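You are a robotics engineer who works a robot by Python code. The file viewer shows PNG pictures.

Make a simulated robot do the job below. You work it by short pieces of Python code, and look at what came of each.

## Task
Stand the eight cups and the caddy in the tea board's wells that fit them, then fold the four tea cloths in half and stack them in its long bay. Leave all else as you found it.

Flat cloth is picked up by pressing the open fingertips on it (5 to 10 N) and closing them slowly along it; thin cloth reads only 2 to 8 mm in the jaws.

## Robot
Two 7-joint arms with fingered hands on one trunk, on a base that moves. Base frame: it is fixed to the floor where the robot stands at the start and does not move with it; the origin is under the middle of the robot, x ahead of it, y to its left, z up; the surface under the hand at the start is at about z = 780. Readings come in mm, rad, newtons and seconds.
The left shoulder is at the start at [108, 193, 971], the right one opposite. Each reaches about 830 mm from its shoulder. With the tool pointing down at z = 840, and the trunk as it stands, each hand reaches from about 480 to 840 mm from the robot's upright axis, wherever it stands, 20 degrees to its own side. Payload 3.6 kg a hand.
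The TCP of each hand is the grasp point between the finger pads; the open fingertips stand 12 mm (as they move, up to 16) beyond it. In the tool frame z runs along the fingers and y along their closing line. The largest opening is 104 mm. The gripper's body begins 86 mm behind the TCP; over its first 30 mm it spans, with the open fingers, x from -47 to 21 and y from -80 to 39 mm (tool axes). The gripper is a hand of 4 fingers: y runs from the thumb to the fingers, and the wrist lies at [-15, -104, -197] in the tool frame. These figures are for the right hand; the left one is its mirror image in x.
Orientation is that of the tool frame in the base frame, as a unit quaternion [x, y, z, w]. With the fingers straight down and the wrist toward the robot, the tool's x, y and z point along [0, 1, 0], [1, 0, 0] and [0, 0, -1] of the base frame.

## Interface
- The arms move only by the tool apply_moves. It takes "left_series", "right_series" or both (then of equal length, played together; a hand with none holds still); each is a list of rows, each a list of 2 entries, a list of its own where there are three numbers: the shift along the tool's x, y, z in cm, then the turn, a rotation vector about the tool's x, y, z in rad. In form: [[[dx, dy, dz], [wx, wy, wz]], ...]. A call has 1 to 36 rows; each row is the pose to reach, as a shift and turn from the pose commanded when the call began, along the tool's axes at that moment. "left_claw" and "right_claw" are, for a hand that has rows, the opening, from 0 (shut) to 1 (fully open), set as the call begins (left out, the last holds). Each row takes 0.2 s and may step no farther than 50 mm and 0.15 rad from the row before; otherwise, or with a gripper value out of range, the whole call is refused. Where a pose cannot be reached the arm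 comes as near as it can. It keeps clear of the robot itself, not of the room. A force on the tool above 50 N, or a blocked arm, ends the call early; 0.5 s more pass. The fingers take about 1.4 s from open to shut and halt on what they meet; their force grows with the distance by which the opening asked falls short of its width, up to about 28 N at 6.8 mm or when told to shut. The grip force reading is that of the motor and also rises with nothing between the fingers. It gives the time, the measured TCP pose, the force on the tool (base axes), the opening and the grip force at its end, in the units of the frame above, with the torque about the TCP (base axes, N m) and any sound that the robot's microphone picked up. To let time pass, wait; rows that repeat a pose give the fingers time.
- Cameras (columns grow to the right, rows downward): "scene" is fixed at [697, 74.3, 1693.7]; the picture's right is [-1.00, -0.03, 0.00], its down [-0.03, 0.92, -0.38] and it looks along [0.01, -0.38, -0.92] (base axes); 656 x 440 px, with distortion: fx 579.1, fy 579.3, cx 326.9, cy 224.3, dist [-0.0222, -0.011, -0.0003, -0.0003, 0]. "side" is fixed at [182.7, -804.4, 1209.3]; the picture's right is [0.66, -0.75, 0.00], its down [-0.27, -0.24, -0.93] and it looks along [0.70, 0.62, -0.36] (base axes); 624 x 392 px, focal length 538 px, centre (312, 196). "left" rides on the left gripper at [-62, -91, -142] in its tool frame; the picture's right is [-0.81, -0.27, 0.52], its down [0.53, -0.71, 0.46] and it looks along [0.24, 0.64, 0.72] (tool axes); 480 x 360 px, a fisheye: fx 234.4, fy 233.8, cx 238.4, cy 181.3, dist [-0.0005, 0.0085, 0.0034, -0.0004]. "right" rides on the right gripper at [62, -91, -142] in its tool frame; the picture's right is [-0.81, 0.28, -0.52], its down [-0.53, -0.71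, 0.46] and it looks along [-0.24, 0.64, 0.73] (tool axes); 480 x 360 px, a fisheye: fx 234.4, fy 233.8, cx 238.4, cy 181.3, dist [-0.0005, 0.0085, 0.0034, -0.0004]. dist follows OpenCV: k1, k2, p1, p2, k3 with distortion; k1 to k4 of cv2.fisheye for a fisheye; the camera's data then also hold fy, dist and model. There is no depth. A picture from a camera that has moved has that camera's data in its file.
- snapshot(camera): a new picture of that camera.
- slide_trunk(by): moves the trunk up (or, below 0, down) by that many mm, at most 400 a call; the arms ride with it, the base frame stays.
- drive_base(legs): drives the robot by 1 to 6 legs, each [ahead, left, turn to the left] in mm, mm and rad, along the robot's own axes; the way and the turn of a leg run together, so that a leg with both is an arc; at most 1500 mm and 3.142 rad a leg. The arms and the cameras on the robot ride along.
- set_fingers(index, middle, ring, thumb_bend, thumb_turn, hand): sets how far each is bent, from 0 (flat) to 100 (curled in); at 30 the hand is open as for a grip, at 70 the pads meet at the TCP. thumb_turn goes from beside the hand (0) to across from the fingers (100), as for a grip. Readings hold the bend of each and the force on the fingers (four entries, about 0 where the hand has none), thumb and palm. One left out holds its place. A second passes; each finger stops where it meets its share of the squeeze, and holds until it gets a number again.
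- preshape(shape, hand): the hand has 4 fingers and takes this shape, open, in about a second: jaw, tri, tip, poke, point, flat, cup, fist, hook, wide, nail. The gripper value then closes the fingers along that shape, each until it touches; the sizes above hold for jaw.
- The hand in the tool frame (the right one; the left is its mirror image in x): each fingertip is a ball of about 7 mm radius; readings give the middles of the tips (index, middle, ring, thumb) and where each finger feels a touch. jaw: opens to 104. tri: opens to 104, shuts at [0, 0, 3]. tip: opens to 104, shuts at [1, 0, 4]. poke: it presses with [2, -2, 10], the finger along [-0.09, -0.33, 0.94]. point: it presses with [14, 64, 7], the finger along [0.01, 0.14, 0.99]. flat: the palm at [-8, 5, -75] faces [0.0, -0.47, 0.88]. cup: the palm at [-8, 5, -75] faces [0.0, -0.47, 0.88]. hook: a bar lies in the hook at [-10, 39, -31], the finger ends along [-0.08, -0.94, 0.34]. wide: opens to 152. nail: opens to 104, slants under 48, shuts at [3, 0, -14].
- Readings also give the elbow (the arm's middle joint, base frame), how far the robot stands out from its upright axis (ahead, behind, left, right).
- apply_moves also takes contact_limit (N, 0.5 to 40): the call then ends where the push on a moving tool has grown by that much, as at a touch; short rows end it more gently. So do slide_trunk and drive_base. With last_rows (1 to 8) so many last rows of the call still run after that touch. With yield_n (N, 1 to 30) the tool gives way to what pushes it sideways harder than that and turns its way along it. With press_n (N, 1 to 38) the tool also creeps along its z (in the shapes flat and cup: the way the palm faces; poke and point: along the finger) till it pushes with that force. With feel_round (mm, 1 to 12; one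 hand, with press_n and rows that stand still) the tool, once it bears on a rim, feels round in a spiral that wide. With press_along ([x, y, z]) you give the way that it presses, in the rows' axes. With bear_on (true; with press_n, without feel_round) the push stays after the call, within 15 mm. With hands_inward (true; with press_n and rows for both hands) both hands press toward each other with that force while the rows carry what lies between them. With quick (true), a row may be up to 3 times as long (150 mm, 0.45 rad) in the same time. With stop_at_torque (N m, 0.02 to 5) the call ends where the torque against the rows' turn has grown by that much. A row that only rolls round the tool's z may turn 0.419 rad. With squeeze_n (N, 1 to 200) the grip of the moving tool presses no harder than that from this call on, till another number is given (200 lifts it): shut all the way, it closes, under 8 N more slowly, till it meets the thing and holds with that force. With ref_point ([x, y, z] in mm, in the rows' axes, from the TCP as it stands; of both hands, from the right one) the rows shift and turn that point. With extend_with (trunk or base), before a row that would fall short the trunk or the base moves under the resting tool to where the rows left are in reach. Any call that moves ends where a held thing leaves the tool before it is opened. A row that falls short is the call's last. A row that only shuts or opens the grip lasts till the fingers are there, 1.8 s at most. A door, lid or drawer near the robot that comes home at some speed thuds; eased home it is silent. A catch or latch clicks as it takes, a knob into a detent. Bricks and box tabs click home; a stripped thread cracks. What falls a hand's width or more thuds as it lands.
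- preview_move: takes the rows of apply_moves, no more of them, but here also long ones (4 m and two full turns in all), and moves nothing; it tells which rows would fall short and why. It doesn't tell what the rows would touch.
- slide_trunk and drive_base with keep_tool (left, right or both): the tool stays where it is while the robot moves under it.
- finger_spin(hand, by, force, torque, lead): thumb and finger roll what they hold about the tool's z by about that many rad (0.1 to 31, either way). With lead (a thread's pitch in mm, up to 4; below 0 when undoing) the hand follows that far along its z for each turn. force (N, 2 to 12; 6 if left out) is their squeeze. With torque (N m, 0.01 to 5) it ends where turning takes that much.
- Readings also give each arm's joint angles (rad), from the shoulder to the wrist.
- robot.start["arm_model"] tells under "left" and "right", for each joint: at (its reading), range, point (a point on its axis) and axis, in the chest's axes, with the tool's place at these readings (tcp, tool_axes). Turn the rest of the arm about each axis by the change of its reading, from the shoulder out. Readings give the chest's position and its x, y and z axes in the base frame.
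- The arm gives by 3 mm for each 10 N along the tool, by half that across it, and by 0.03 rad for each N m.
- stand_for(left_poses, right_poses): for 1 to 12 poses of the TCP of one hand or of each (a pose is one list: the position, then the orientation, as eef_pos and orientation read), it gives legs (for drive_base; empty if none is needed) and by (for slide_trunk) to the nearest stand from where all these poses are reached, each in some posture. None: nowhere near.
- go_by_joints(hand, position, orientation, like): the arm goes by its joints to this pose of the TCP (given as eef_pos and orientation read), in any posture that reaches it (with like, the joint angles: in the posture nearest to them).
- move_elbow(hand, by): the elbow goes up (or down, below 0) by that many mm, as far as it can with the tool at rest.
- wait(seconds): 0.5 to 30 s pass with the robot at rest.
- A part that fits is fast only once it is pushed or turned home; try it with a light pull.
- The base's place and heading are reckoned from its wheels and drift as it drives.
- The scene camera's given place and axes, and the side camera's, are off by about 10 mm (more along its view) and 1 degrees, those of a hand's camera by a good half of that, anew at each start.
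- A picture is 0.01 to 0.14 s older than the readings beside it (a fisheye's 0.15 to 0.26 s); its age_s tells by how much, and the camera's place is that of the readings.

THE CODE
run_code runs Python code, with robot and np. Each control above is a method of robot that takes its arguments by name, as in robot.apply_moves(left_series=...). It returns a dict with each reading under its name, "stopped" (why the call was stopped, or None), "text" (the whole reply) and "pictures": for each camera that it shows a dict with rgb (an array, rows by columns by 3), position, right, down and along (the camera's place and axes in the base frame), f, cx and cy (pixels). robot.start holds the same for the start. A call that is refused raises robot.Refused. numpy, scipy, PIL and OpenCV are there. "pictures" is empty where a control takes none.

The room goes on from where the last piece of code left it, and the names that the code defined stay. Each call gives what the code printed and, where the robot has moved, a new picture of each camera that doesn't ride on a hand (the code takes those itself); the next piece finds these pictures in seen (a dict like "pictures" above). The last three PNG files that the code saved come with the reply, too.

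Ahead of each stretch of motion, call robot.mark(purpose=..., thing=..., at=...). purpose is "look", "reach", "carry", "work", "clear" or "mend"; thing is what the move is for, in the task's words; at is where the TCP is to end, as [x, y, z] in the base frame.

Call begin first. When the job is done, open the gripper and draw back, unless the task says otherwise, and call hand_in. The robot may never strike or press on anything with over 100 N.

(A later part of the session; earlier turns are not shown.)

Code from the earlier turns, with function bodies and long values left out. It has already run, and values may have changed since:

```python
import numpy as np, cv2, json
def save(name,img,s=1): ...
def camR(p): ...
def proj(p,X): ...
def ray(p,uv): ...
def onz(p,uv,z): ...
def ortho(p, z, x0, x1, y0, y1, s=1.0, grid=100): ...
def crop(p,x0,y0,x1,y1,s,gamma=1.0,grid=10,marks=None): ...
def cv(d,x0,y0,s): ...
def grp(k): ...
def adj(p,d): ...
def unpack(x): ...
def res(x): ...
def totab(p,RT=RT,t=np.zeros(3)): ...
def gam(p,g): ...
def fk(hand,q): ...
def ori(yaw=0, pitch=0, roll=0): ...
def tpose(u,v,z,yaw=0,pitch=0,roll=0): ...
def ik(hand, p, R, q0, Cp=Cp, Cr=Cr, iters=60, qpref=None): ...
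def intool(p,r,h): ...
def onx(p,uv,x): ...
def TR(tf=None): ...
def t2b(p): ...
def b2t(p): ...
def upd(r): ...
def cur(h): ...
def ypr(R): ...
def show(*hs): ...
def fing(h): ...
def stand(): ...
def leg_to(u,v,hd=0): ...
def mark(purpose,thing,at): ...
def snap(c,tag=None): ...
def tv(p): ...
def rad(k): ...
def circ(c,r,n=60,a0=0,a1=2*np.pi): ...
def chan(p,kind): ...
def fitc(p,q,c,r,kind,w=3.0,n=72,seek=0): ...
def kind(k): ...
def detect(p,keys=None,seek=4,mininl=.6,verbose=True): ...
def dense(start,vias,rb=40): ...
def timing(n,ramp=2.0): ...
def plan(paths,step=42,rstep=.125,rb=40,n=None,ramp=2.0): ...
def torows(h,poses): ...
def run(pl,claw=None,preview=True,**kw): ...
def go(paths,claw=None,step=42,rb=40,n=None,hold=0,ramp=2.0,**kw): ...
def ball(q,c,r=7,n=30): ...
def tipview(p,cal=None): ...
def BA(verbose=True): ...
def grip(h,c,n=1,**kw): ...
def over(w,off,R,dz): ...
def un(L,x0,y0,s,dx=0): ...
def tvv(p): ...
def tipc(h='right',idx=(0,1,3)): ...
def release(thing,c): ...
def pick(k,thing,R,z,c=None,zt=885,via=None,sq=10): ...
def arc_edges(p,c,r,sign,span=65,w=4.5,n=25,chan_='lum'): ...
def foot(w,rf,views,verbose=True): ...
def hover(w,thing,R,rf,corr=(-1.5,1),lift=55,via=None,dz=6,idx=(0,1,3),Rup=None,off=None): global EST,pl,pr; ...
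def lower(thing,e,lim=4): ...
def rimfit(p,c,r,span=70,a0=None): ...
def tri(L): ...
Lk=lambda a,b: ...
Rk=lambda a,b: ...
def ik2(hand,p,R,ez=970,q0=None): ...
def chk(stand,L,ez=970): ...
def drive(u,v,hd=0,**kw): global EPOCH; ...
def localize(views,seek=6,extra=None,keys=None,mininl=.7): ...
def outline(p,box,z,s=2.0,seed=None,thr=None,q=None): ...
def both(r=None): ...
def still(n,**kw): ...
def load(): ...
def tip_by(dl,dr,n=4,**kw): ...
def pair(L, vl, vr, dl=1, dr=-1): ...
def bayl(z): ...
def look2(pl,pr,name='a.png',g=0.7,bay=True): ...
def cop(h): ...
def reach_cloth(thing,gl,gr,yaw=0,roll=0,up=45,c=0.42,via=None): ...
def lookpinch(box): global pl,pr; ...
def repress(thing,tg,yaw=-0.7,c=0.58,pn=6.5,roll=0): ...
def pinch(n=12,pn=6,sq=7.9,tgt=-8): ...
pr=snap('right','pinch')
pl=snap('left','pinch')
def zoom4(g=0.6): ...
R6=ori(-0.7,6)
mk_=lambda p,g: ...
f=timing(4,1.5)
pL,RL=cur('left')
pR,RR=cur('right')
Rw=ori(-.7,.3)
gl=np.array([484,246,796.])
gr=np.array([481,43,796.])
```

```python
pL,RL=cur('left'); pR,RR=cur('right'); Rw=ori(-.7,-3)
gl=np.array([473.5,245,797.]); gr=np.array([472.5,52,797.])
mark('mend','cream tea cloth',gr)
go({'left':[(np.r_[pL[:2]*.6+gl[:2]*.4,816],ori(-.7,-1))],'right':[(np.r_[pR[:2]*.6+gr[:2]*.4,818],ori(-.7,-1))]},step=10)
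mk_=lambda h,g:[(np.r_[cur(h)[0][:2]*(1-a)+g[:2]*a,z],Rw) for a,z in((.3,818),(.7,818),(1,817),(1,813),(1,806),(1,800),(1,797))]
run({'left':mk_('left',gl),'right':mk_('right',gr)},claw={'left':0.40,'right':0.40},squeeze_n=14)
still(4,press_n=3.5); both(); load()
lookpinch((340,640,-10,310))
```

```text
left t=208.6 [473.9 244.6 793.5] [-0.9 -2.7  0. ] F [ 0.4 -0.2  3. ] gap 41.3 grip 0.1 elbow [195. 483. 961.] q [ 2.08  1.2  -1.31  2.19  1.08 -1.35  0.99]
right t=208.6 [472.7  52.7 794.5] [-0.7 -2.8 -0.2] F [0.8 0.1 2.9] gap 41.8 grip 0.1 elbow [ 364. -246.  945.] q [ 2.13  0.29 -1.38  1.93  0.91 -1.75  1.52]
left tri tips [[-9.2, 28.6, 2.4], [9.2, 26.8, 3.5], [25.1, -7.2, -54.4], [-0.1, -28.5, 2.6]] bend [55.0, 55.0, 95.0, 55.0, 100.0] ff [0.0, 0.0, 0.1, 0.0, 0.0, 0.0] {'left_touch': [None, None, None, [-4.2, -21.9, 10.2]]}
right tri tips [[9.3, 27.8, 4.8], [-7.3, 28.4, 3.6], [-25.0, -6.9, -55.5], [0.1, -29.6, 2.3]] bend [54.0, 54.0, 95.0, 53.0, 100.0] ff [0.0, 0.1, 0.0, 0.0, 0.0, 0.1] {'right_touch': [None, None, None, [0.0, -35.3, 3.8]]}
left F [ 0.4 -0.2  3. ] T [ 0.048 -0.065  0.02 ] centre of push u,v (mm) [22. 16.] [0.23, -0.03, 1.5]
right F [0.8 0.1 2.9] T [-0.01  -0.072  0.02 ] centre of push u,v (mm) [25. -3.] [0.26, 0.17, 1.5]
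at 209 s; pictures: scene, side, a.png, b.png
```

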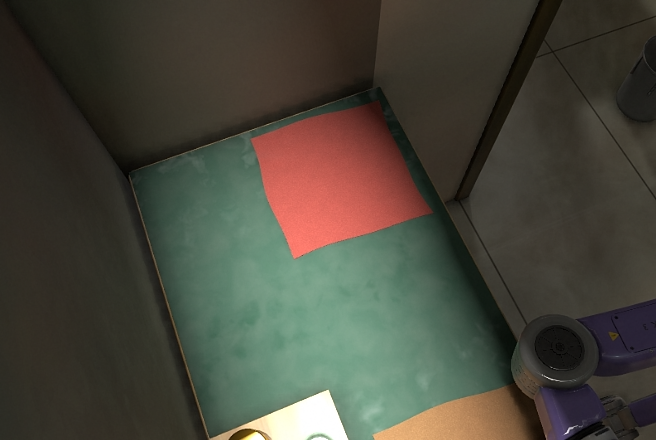

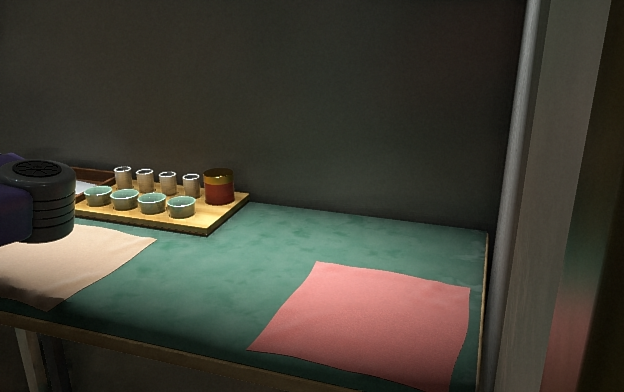

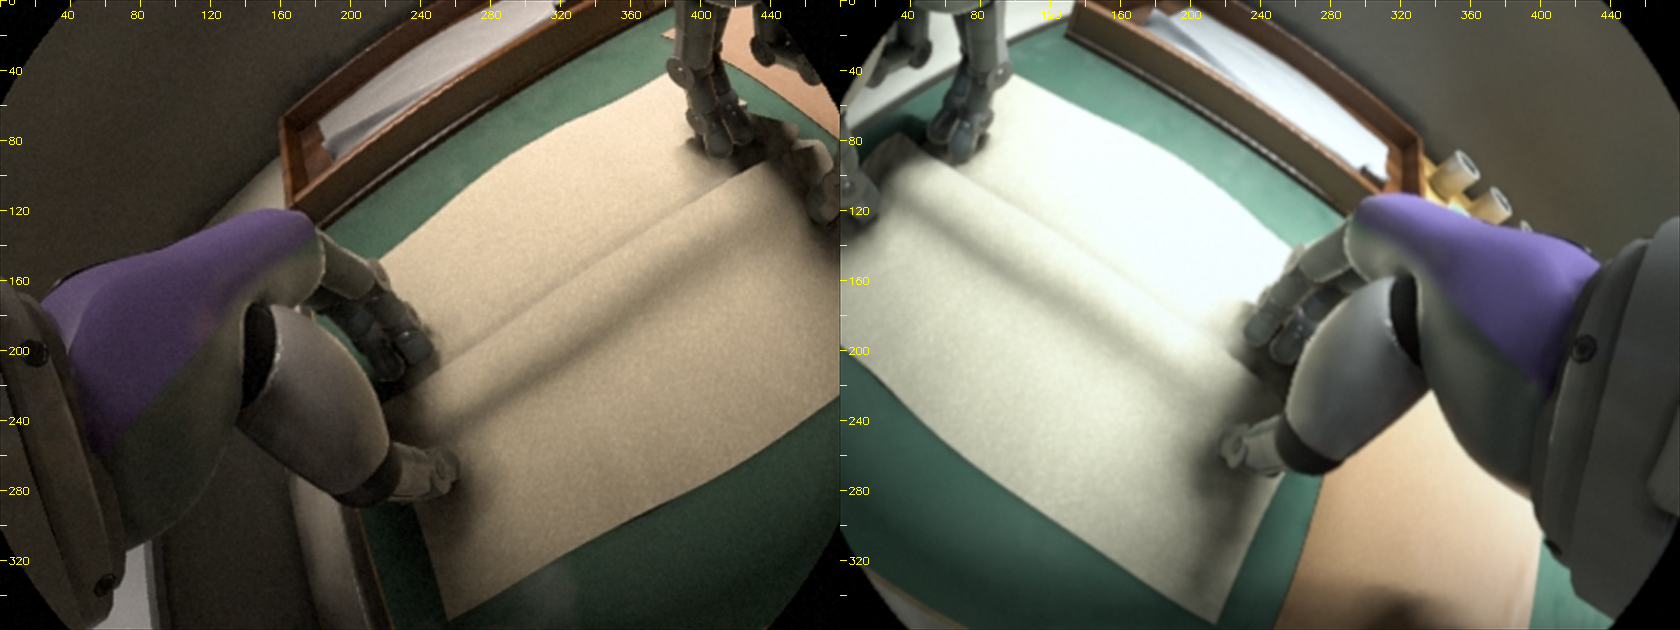

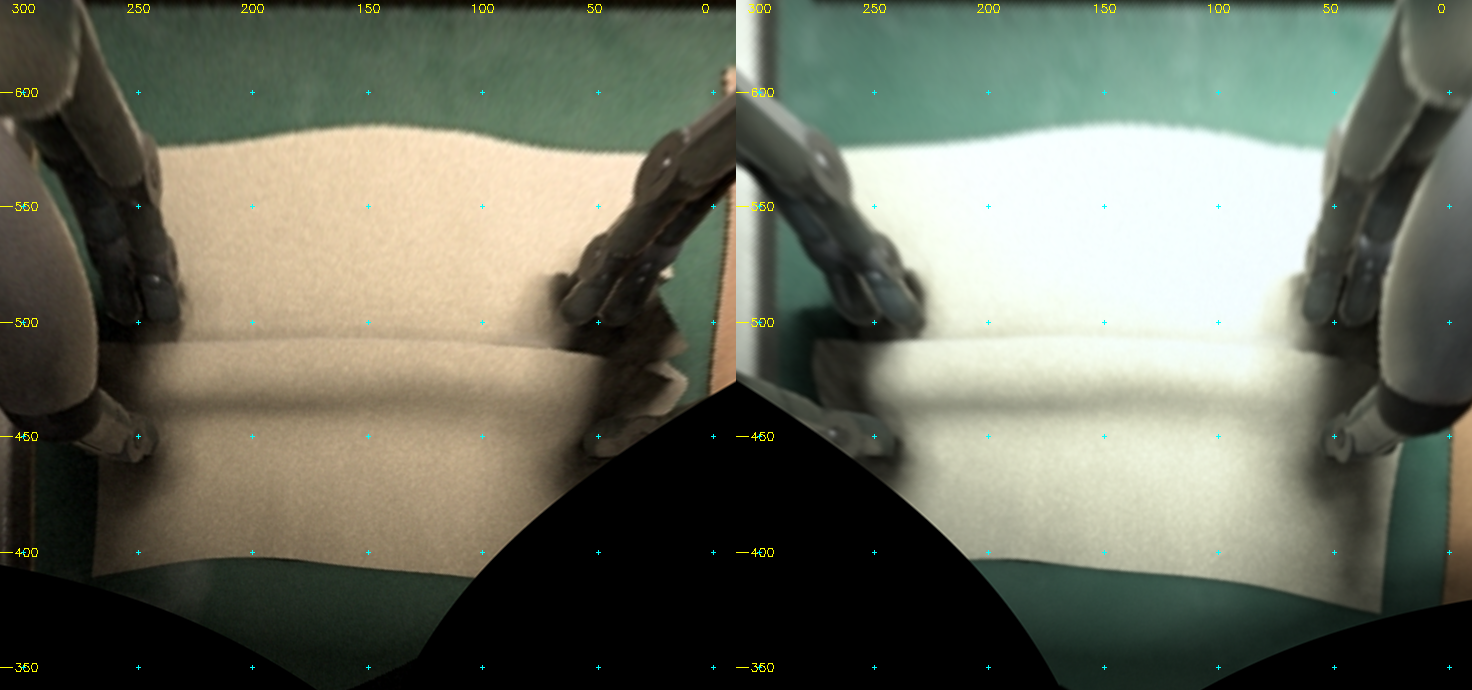

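```python
show()
```

```text
left t=208.6 [473.9 244.6 793.5] [-0.9 -2.7  0. ] F [ 0.4 -0.2  3. ] gap 41.3 grip 0.1 elbow [195. 483. 961.] q [ 2.08  1.2  -1.31  2.19  1.08 -1.35  0.99]
right t=208.6 [472.7  52.7 794.5] [-0.7 -2.8 -0.2] F [0.8 0.1 2.9] gap 41.8 grip 0.1 elbow [ 364. -246.  945.] q [ 2.13  0.29 -1.38  1.93  0.91 -1.75  1.52]
at 209 s; pictures: none, as the robot has not moved
```

```python
mark('work','cream tea cloth',cur('right')[0])
still(12,press_n=3.5,left_claw=0,right_claw=0,squeeze_n=7.9); both(); load()
lookpinch((340,640,-10,310))
```

```text
left t=211.9 [473.1 244.1 794.3] [-0.9 -2.8  0.1] F [-0.4 -1.8  3.8] gap 1.8 grip 8.0 elbow [196. 482. 961.] q [ 2.08  1.2  -1.31  2.19  1.09 -1.35  0.99]
right t=211.9 [471.8  52.7 793.1] [-0.7 -2.9 -0.3] F [ 0.1 -0.   3.8] gap 3.4 grip 7.8 elbow [ 363. -246.  944.] q [ 2.13  0.29 -1.38  1.93  0.9  -1.75  1.52]
left tri tips [[-8.5, 9.0, 4.8], [9.5, 18.3, 3.2], [25.1, -6.5, -63.6], [0.4, -3.6, 3.3]] bend [66.0, 62.0, 100.0, 70.0, 100.0] ff [0.0, 0.0, 0.0, 0.1, 0.0, 0.0] {'left_touch': [None, None, None, [-4.2, -21.9, 10.2]]}
right tri tips [[10.0, 1.8, 3.9], [-8.9, 15.8, 1.3], [-24.8, -4.7, -65.6], [-1.2, -7.4, 2.6]] bend [70.0, 64.0, 100.0, 70.0, 100.0] ff [0.1, 0.1, 0.0, 0.0, 0.0, 0.0] {'right_touch': [None, None, None, [0.0, -35.3, 3.8]]}
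left F [-0.4 -1.8  3.8] T [-0.017 -0.014  0.03 ] centre of push u,v (mm) [ 4. -5.] [0.76, -0.28, 3.61]
right F [ 0.1 -0.   3.8] T [ 0.051 -0.033 -0.01 ] centre of push u,v (mm) [ 9. 13.] [0.73, 0.17, 3.16]
at 212 s; pictures: scene, side, a.png, b.png
```

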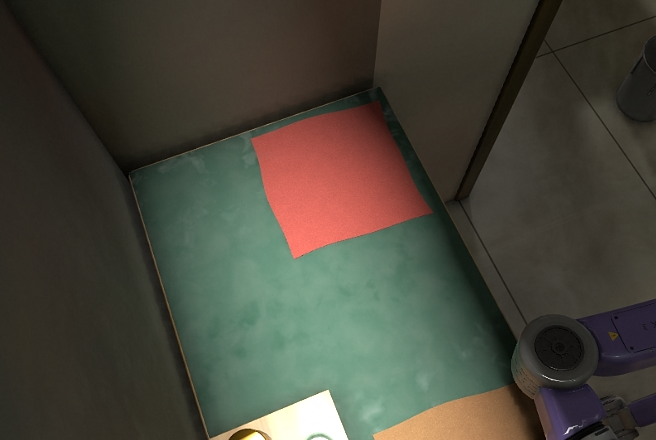

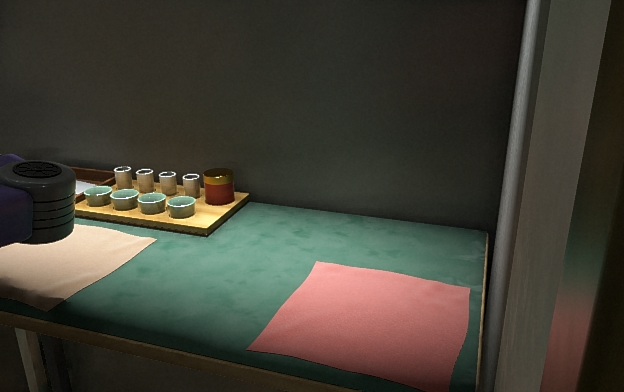

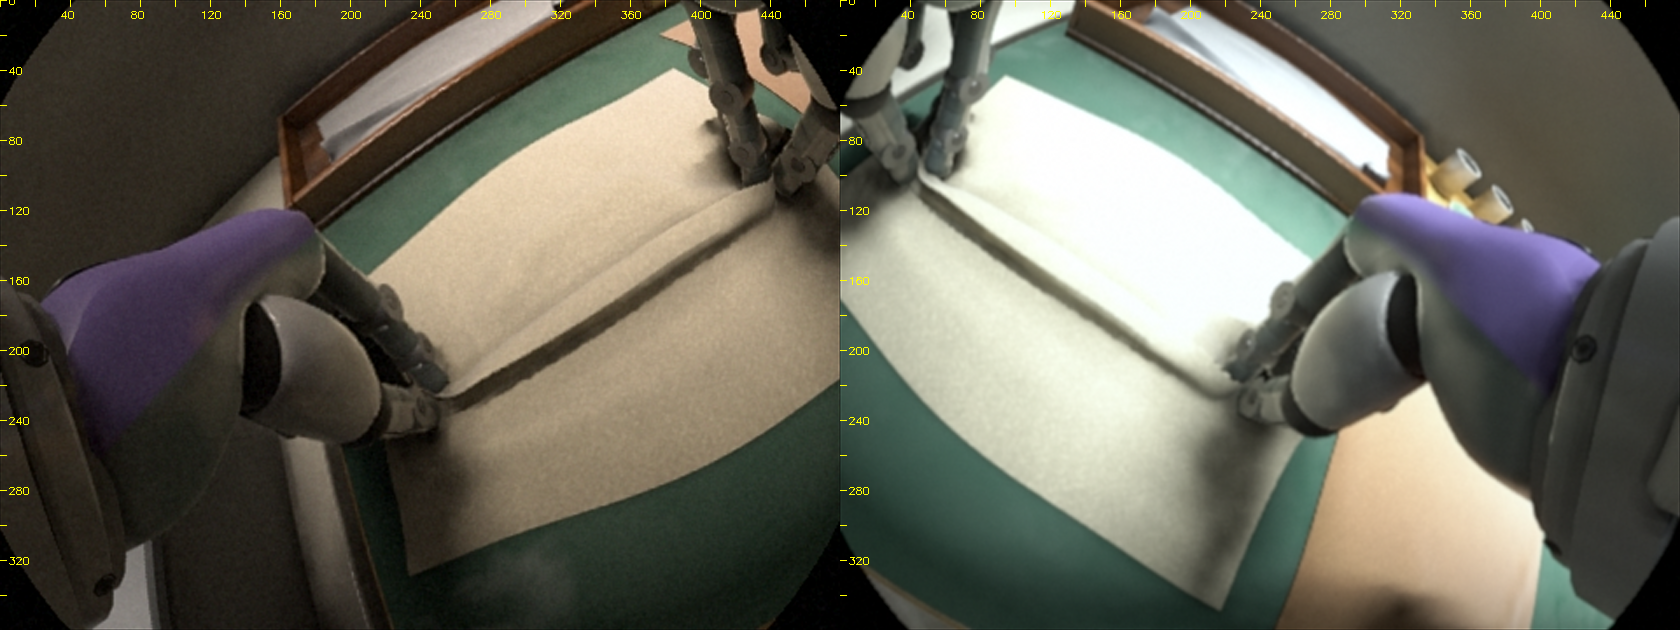

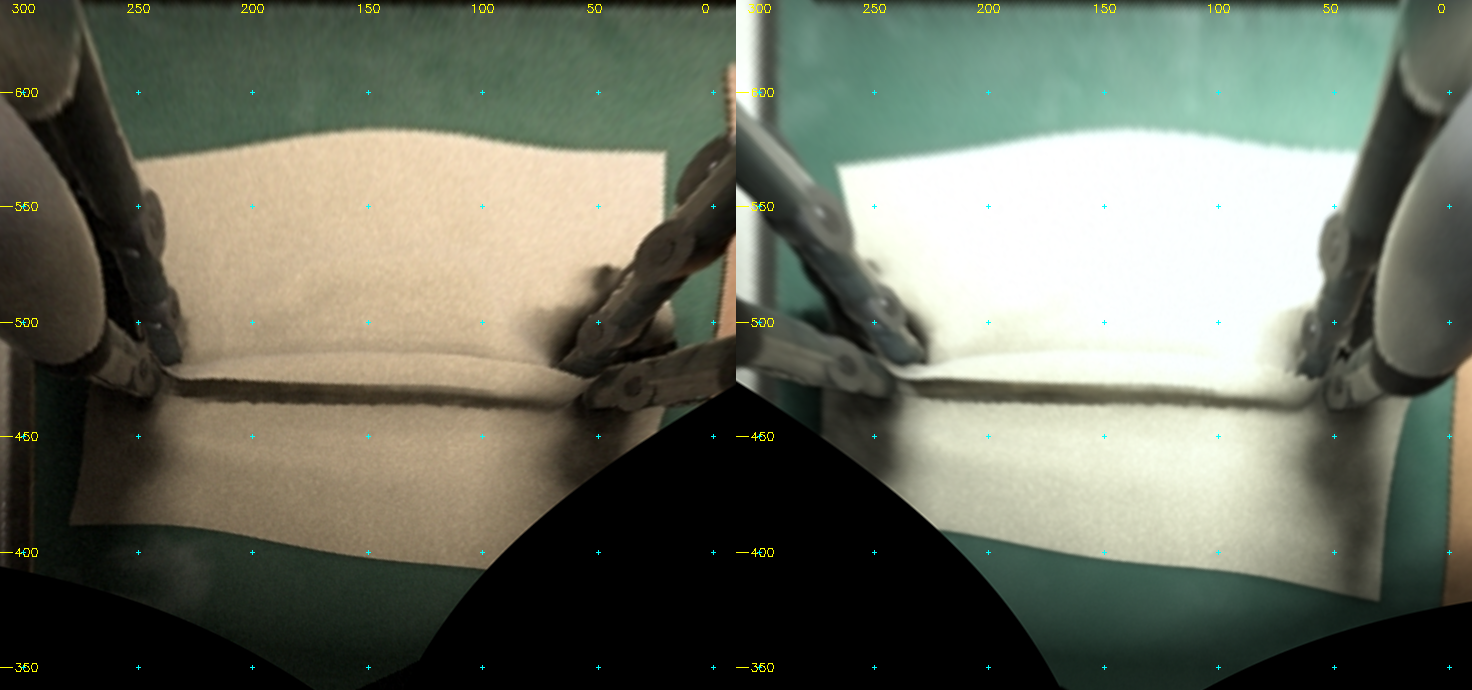

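```python
zoom4()
save('c.png',np.hstack([crop(pl,230,80,470,260,3.5,0.8,20),crop(pr,10,80,250,260,3.5,1.4,20)]))
```

```text
at 212 s; pictures: a.png, b.png, c.png
```

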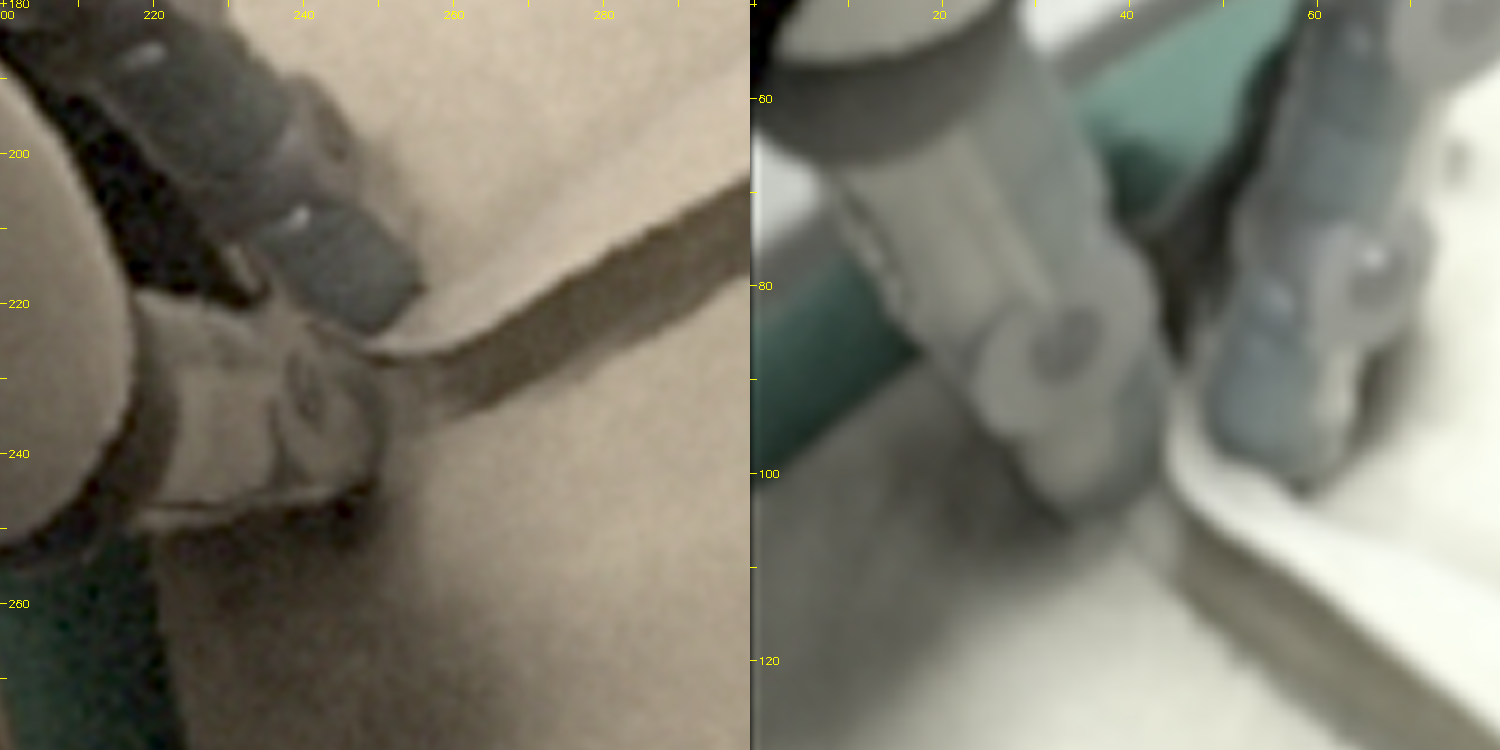

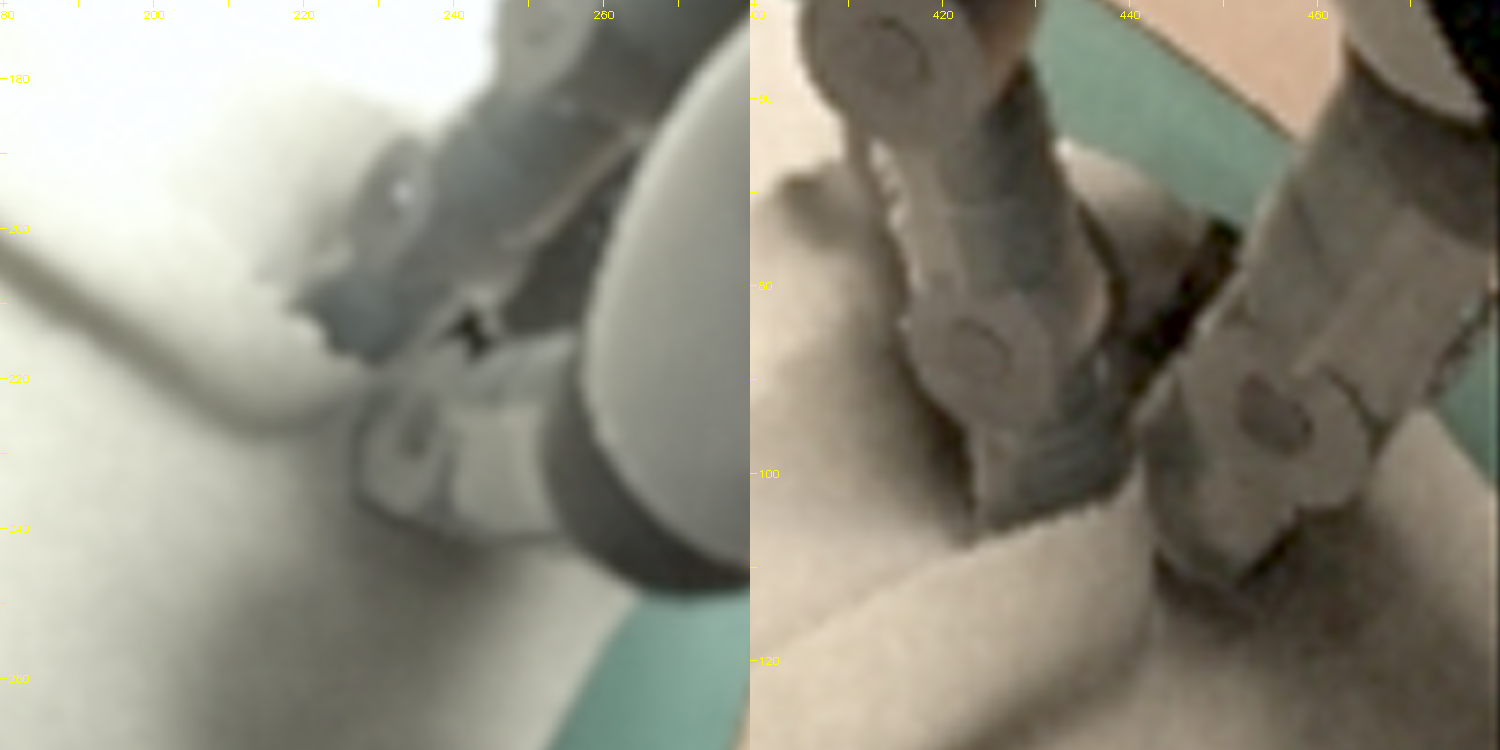

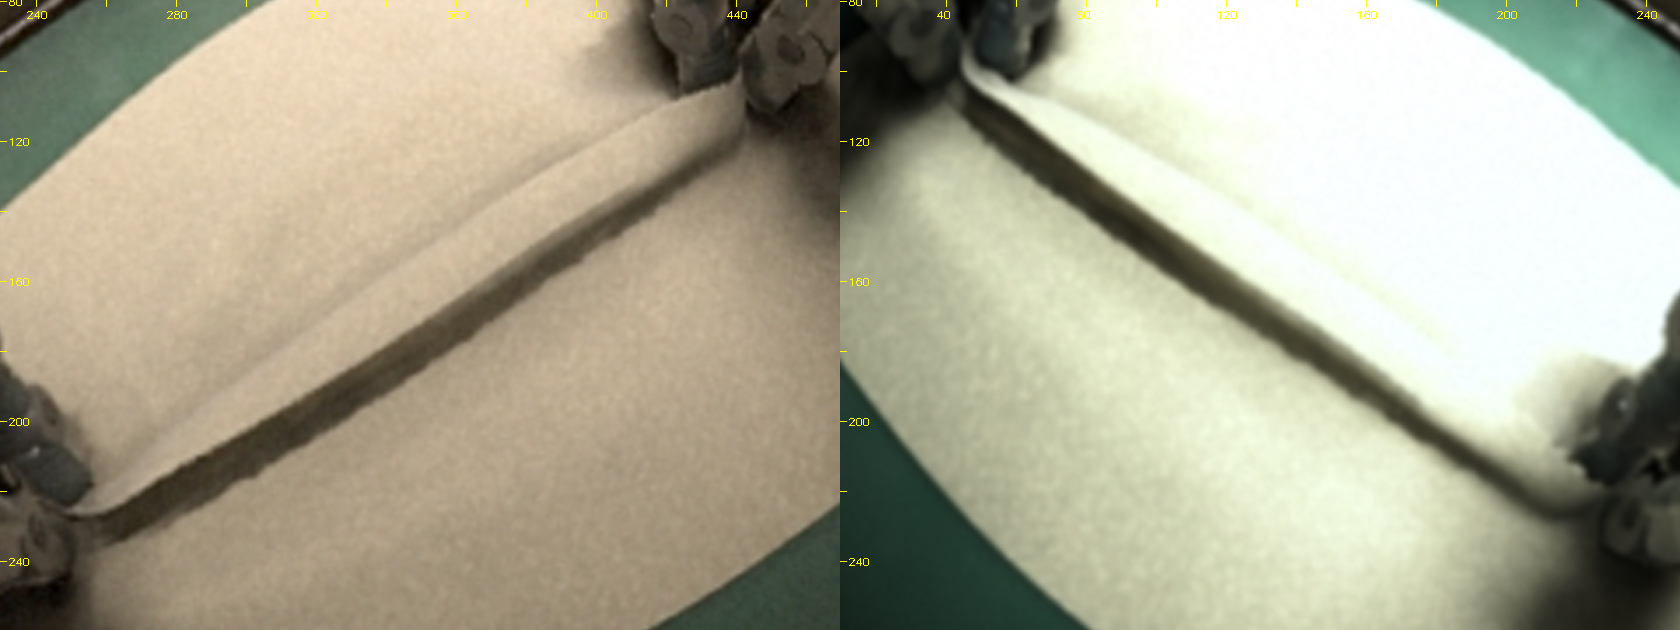

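```python
P={h:cur(h) for h in('left','right')}
mark('carry','cream tea cloth',P['right'][0]+[0,0,30])
run({h:[(P[h][0]+[0,0,d],P[h][1]) for d in (1.2,2.2,2.6,3,4,7,12,19,25,29,29)] for h in P},preview=False); both()
lookpinch((340,640,-10,310))
```

```text
left t=214.4 [473.5 244.5 821.9] [-0.9 -2.9 -0. ] F [-0.3 -1.3 -0.1] gap 1.3 grip 7.6 elbow [200. 481. 969.] q [ 2.13  1.19 -1.26  2.18  1.16 -1.41  0.96]
right t=214.4 [471.9  52.7 821. ] [-0.7 -3.  -0.2] F [-0.   1.2  0. ] gap 3.4 grip 8.1 elbow [ 365. -244.  958.] q [ 2.17  0.28 -1.33  1.92  0.96 -1.8   1.5 ]
left tri tips [[-9.2, 10.4, 4.4], [8.9, 17.4, 2.8], [25.5, -3.8, -66.4], [0.0, -2.7, 3.3]] bend [66.0, 63.0, 100.0, 70.0, 100.0] ff [0.0, 0.0, 0.0, 0.0, 0.0, 0.0] {'left_touch': [None, None, None, [-4.2, -21.9, 10.2]]}
right tri tips [[10.0, 1.8, 3.9], [-8.9, 15.8, 1.3], [-24.7, -4.6, -65.9], [-1.5, -6.1, 2.0]] bend [70.0, 64.0, 100.0, 71.0, 100.0] ff [0.0, 0.0, 0.0, 0.0, 0.1, 0.0] {'right_touch': [None, None, None, [0.0, -35.3, 3.8]]}
at 214 s; pictures: scene, side, a.png, b.png
```

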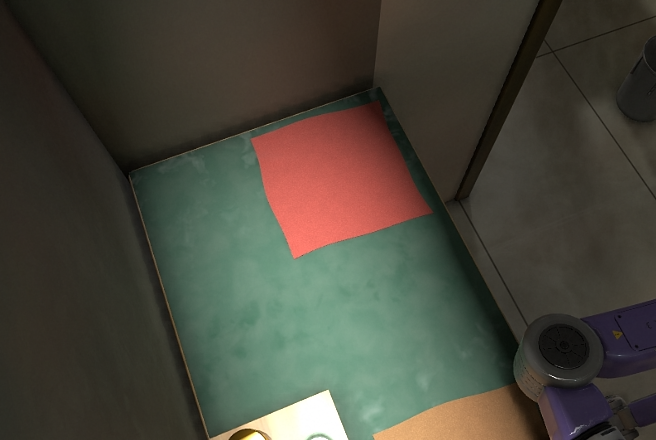

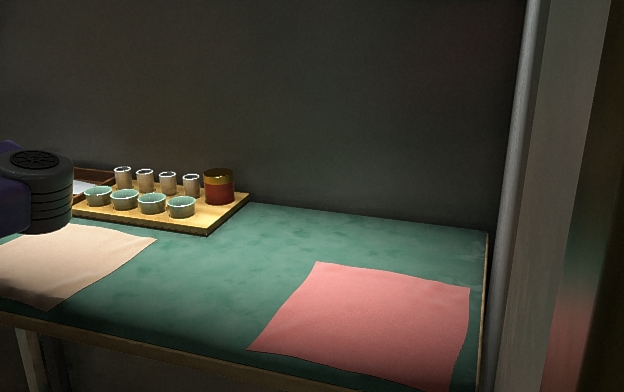

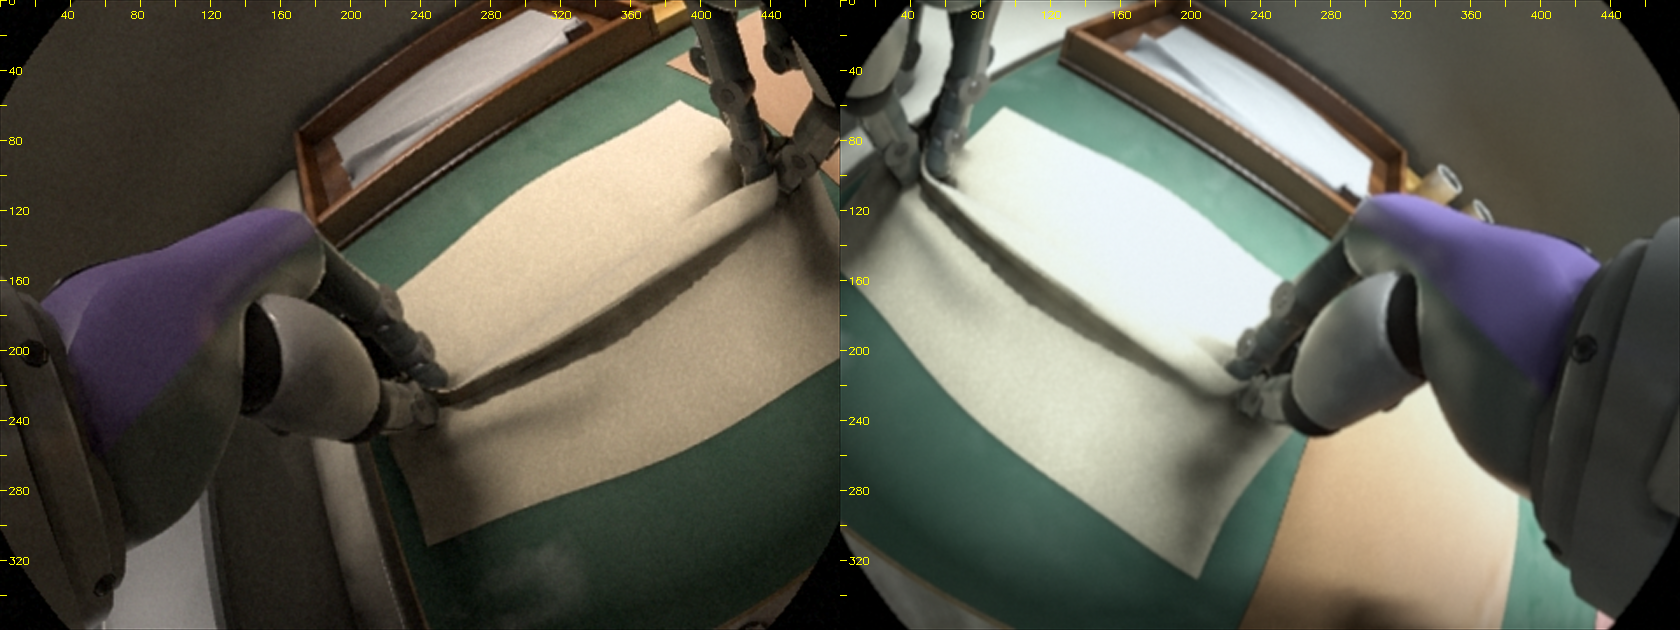

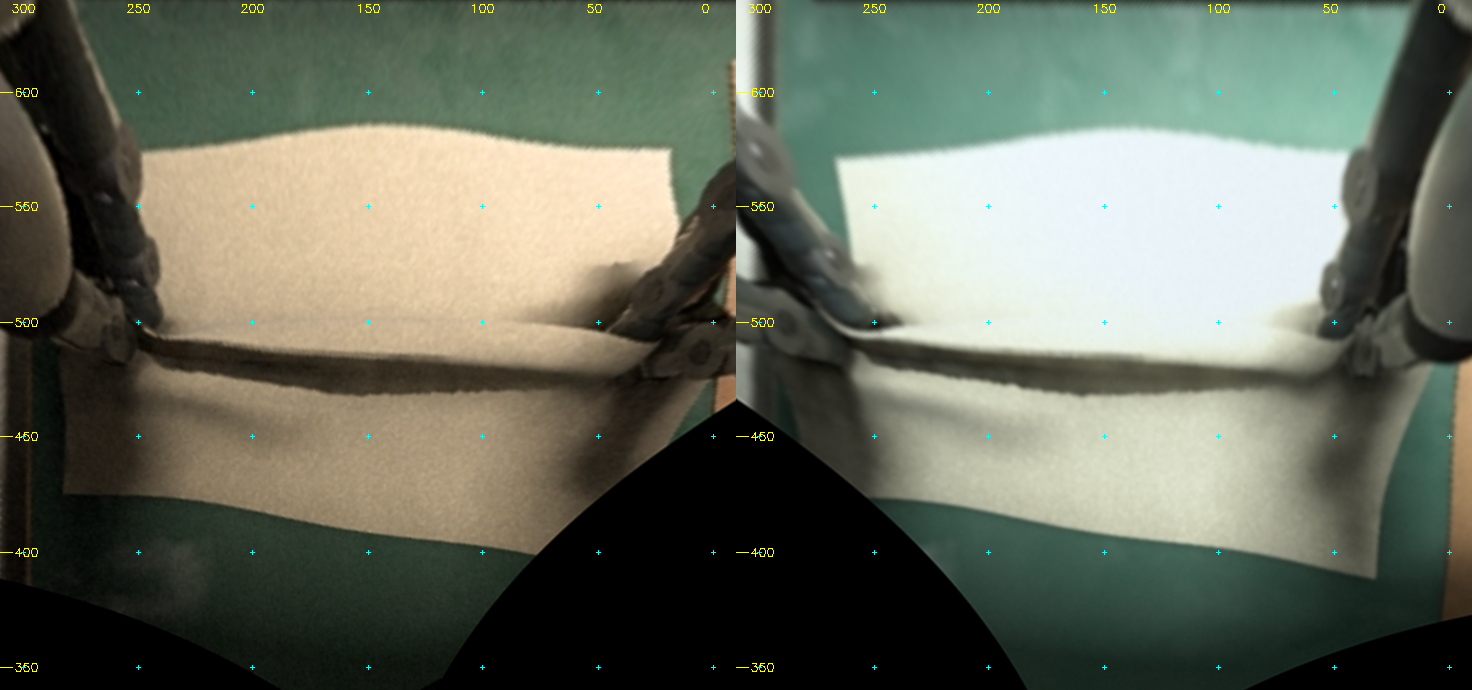

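```python
P={h:cur(h) for h in('left','right')}
mark('carry','cream tea cloth',[P['right'][0][0],P['right'][0][1],880])
go({h:[(np.r_[P[h][0][:2],880],ori(0,0))] for h in P},step=12,ramp=2,hold=1); both()
lookpinch((340,640,-10,310))
```

```text
left t=216.2 [473.5 244.4 879.8] [ 0.  -0.1  0.1] F [ 0.2 -1.4 -0.7] gap 1.3 grip 8.4 elbow [203. 478. 986.] q [ 2.23  1.17 -1.19  2.17  1.24 -1.51  0.96]
right t=216.2 [472.4  52.5 879.9] [ 0.  -0.1  0.2] F [ 0.   0.9 -0.2] gap 3.4 grip 7.5 elbow [ 362. -246. 1020.] q [ 2.37  0.29 -1.37  1.91  1.1  -1.76  1.52]
left tri tips [[-9.2, 10.4, 4.4], [8.9, 17.4, 2.8], [25.5, -3.8, -66.4], [0.0, -2.7, 3.3]] bend [66.0, 63.0, 100.0, 70.0, 100.0] ff [0.0, 0.1, 0.0, 0.1, 0.0, 0.0] {'left_touch': [None, None, None, [-4.2, -21.9, 10.2]]}
right tri tips [[10.0, 1.8, 3.9], [-8.9, 15.8, 1.3], [-24.7, -4.6, -65.9], [-1.5, -6.1, 2.0]] bend [70.0, 64.0, 100.0, 71.0, 100.0] ff [0.1, 0.0, 0.1, 0.1, 0.0, 0.0] {'right_touch': [None, None, None, [0.0, -35.3, 3.8]]}
at 216 s; pictures: scene, side, a.png, b.png
```

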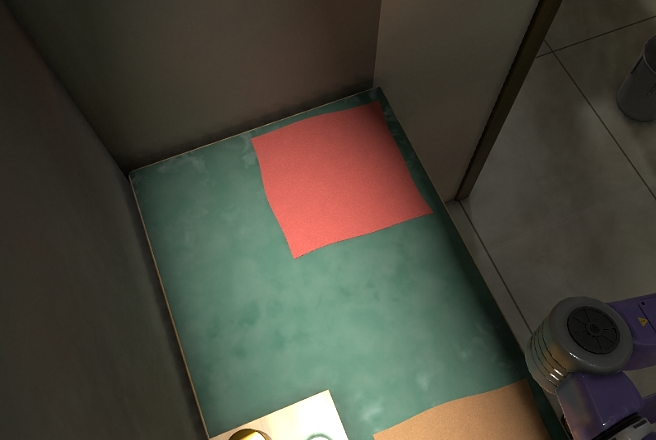

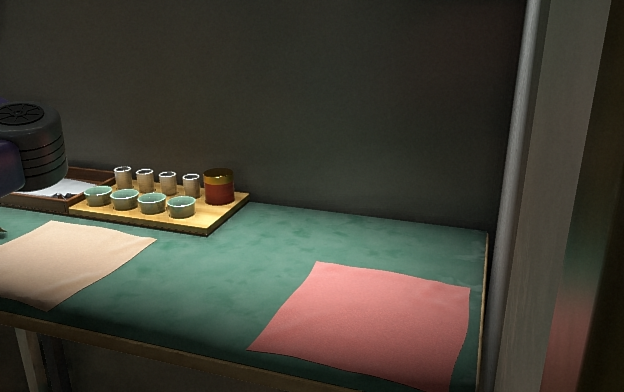

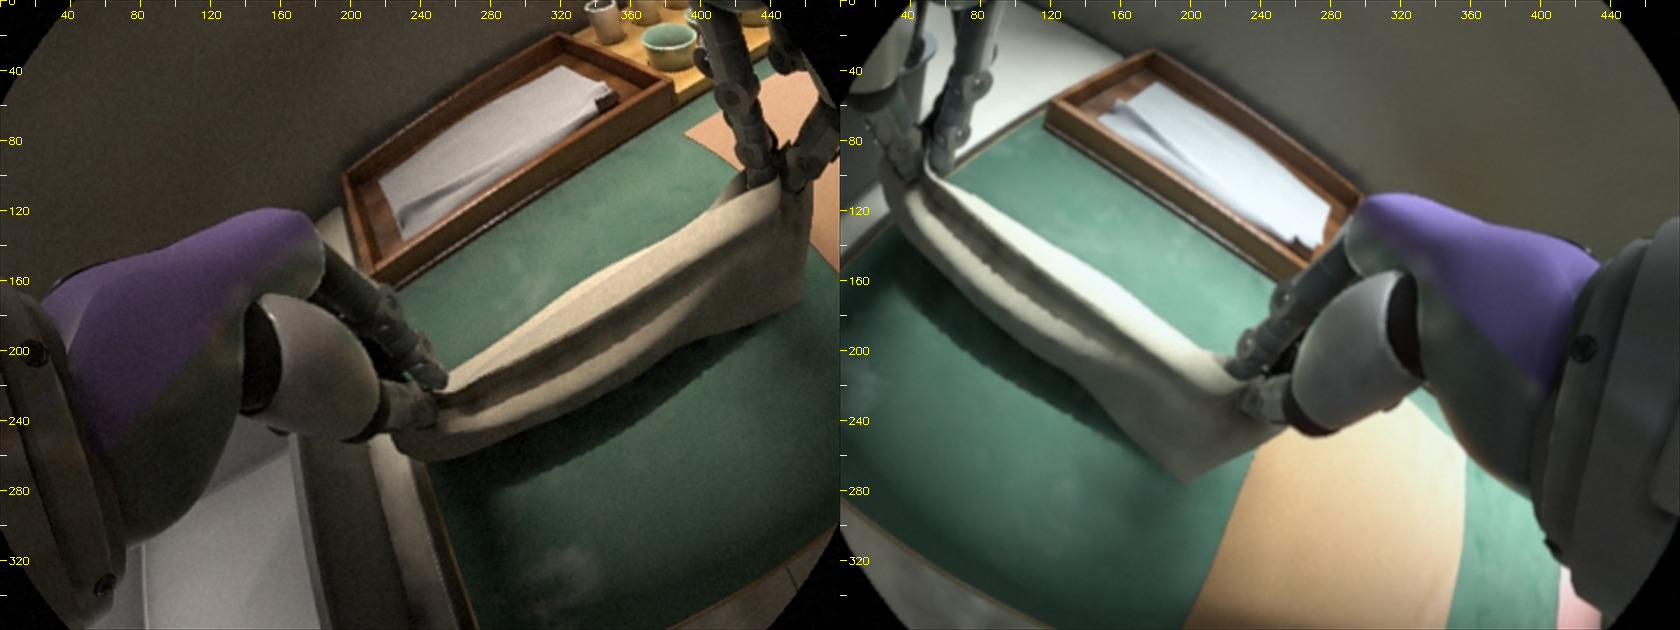

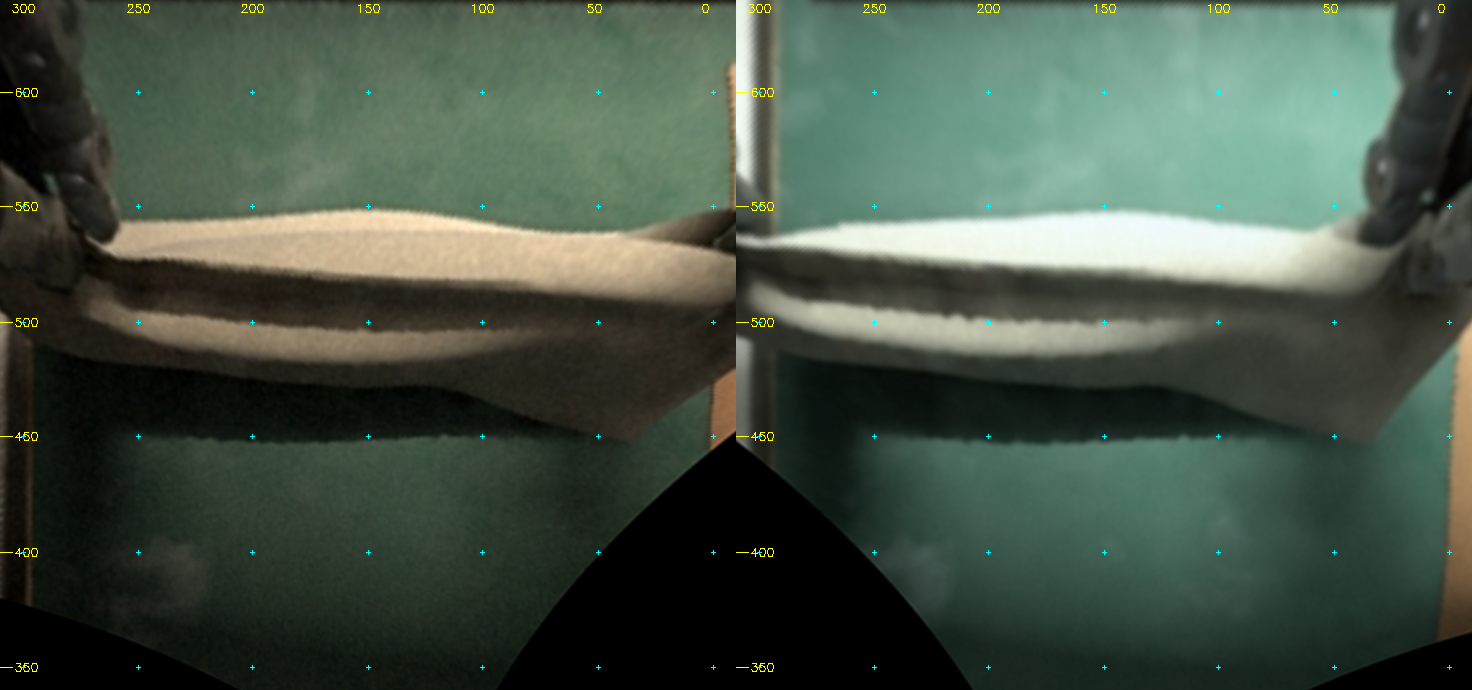

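```python
save('a.png',crop(pl,200,80,480,300,5.5,0.5,20))
save('b.png',crop(pr,0,70,280,290,5.5,0.7,20))
```

```text
at 216 s; pictures: a.png, b.png
```

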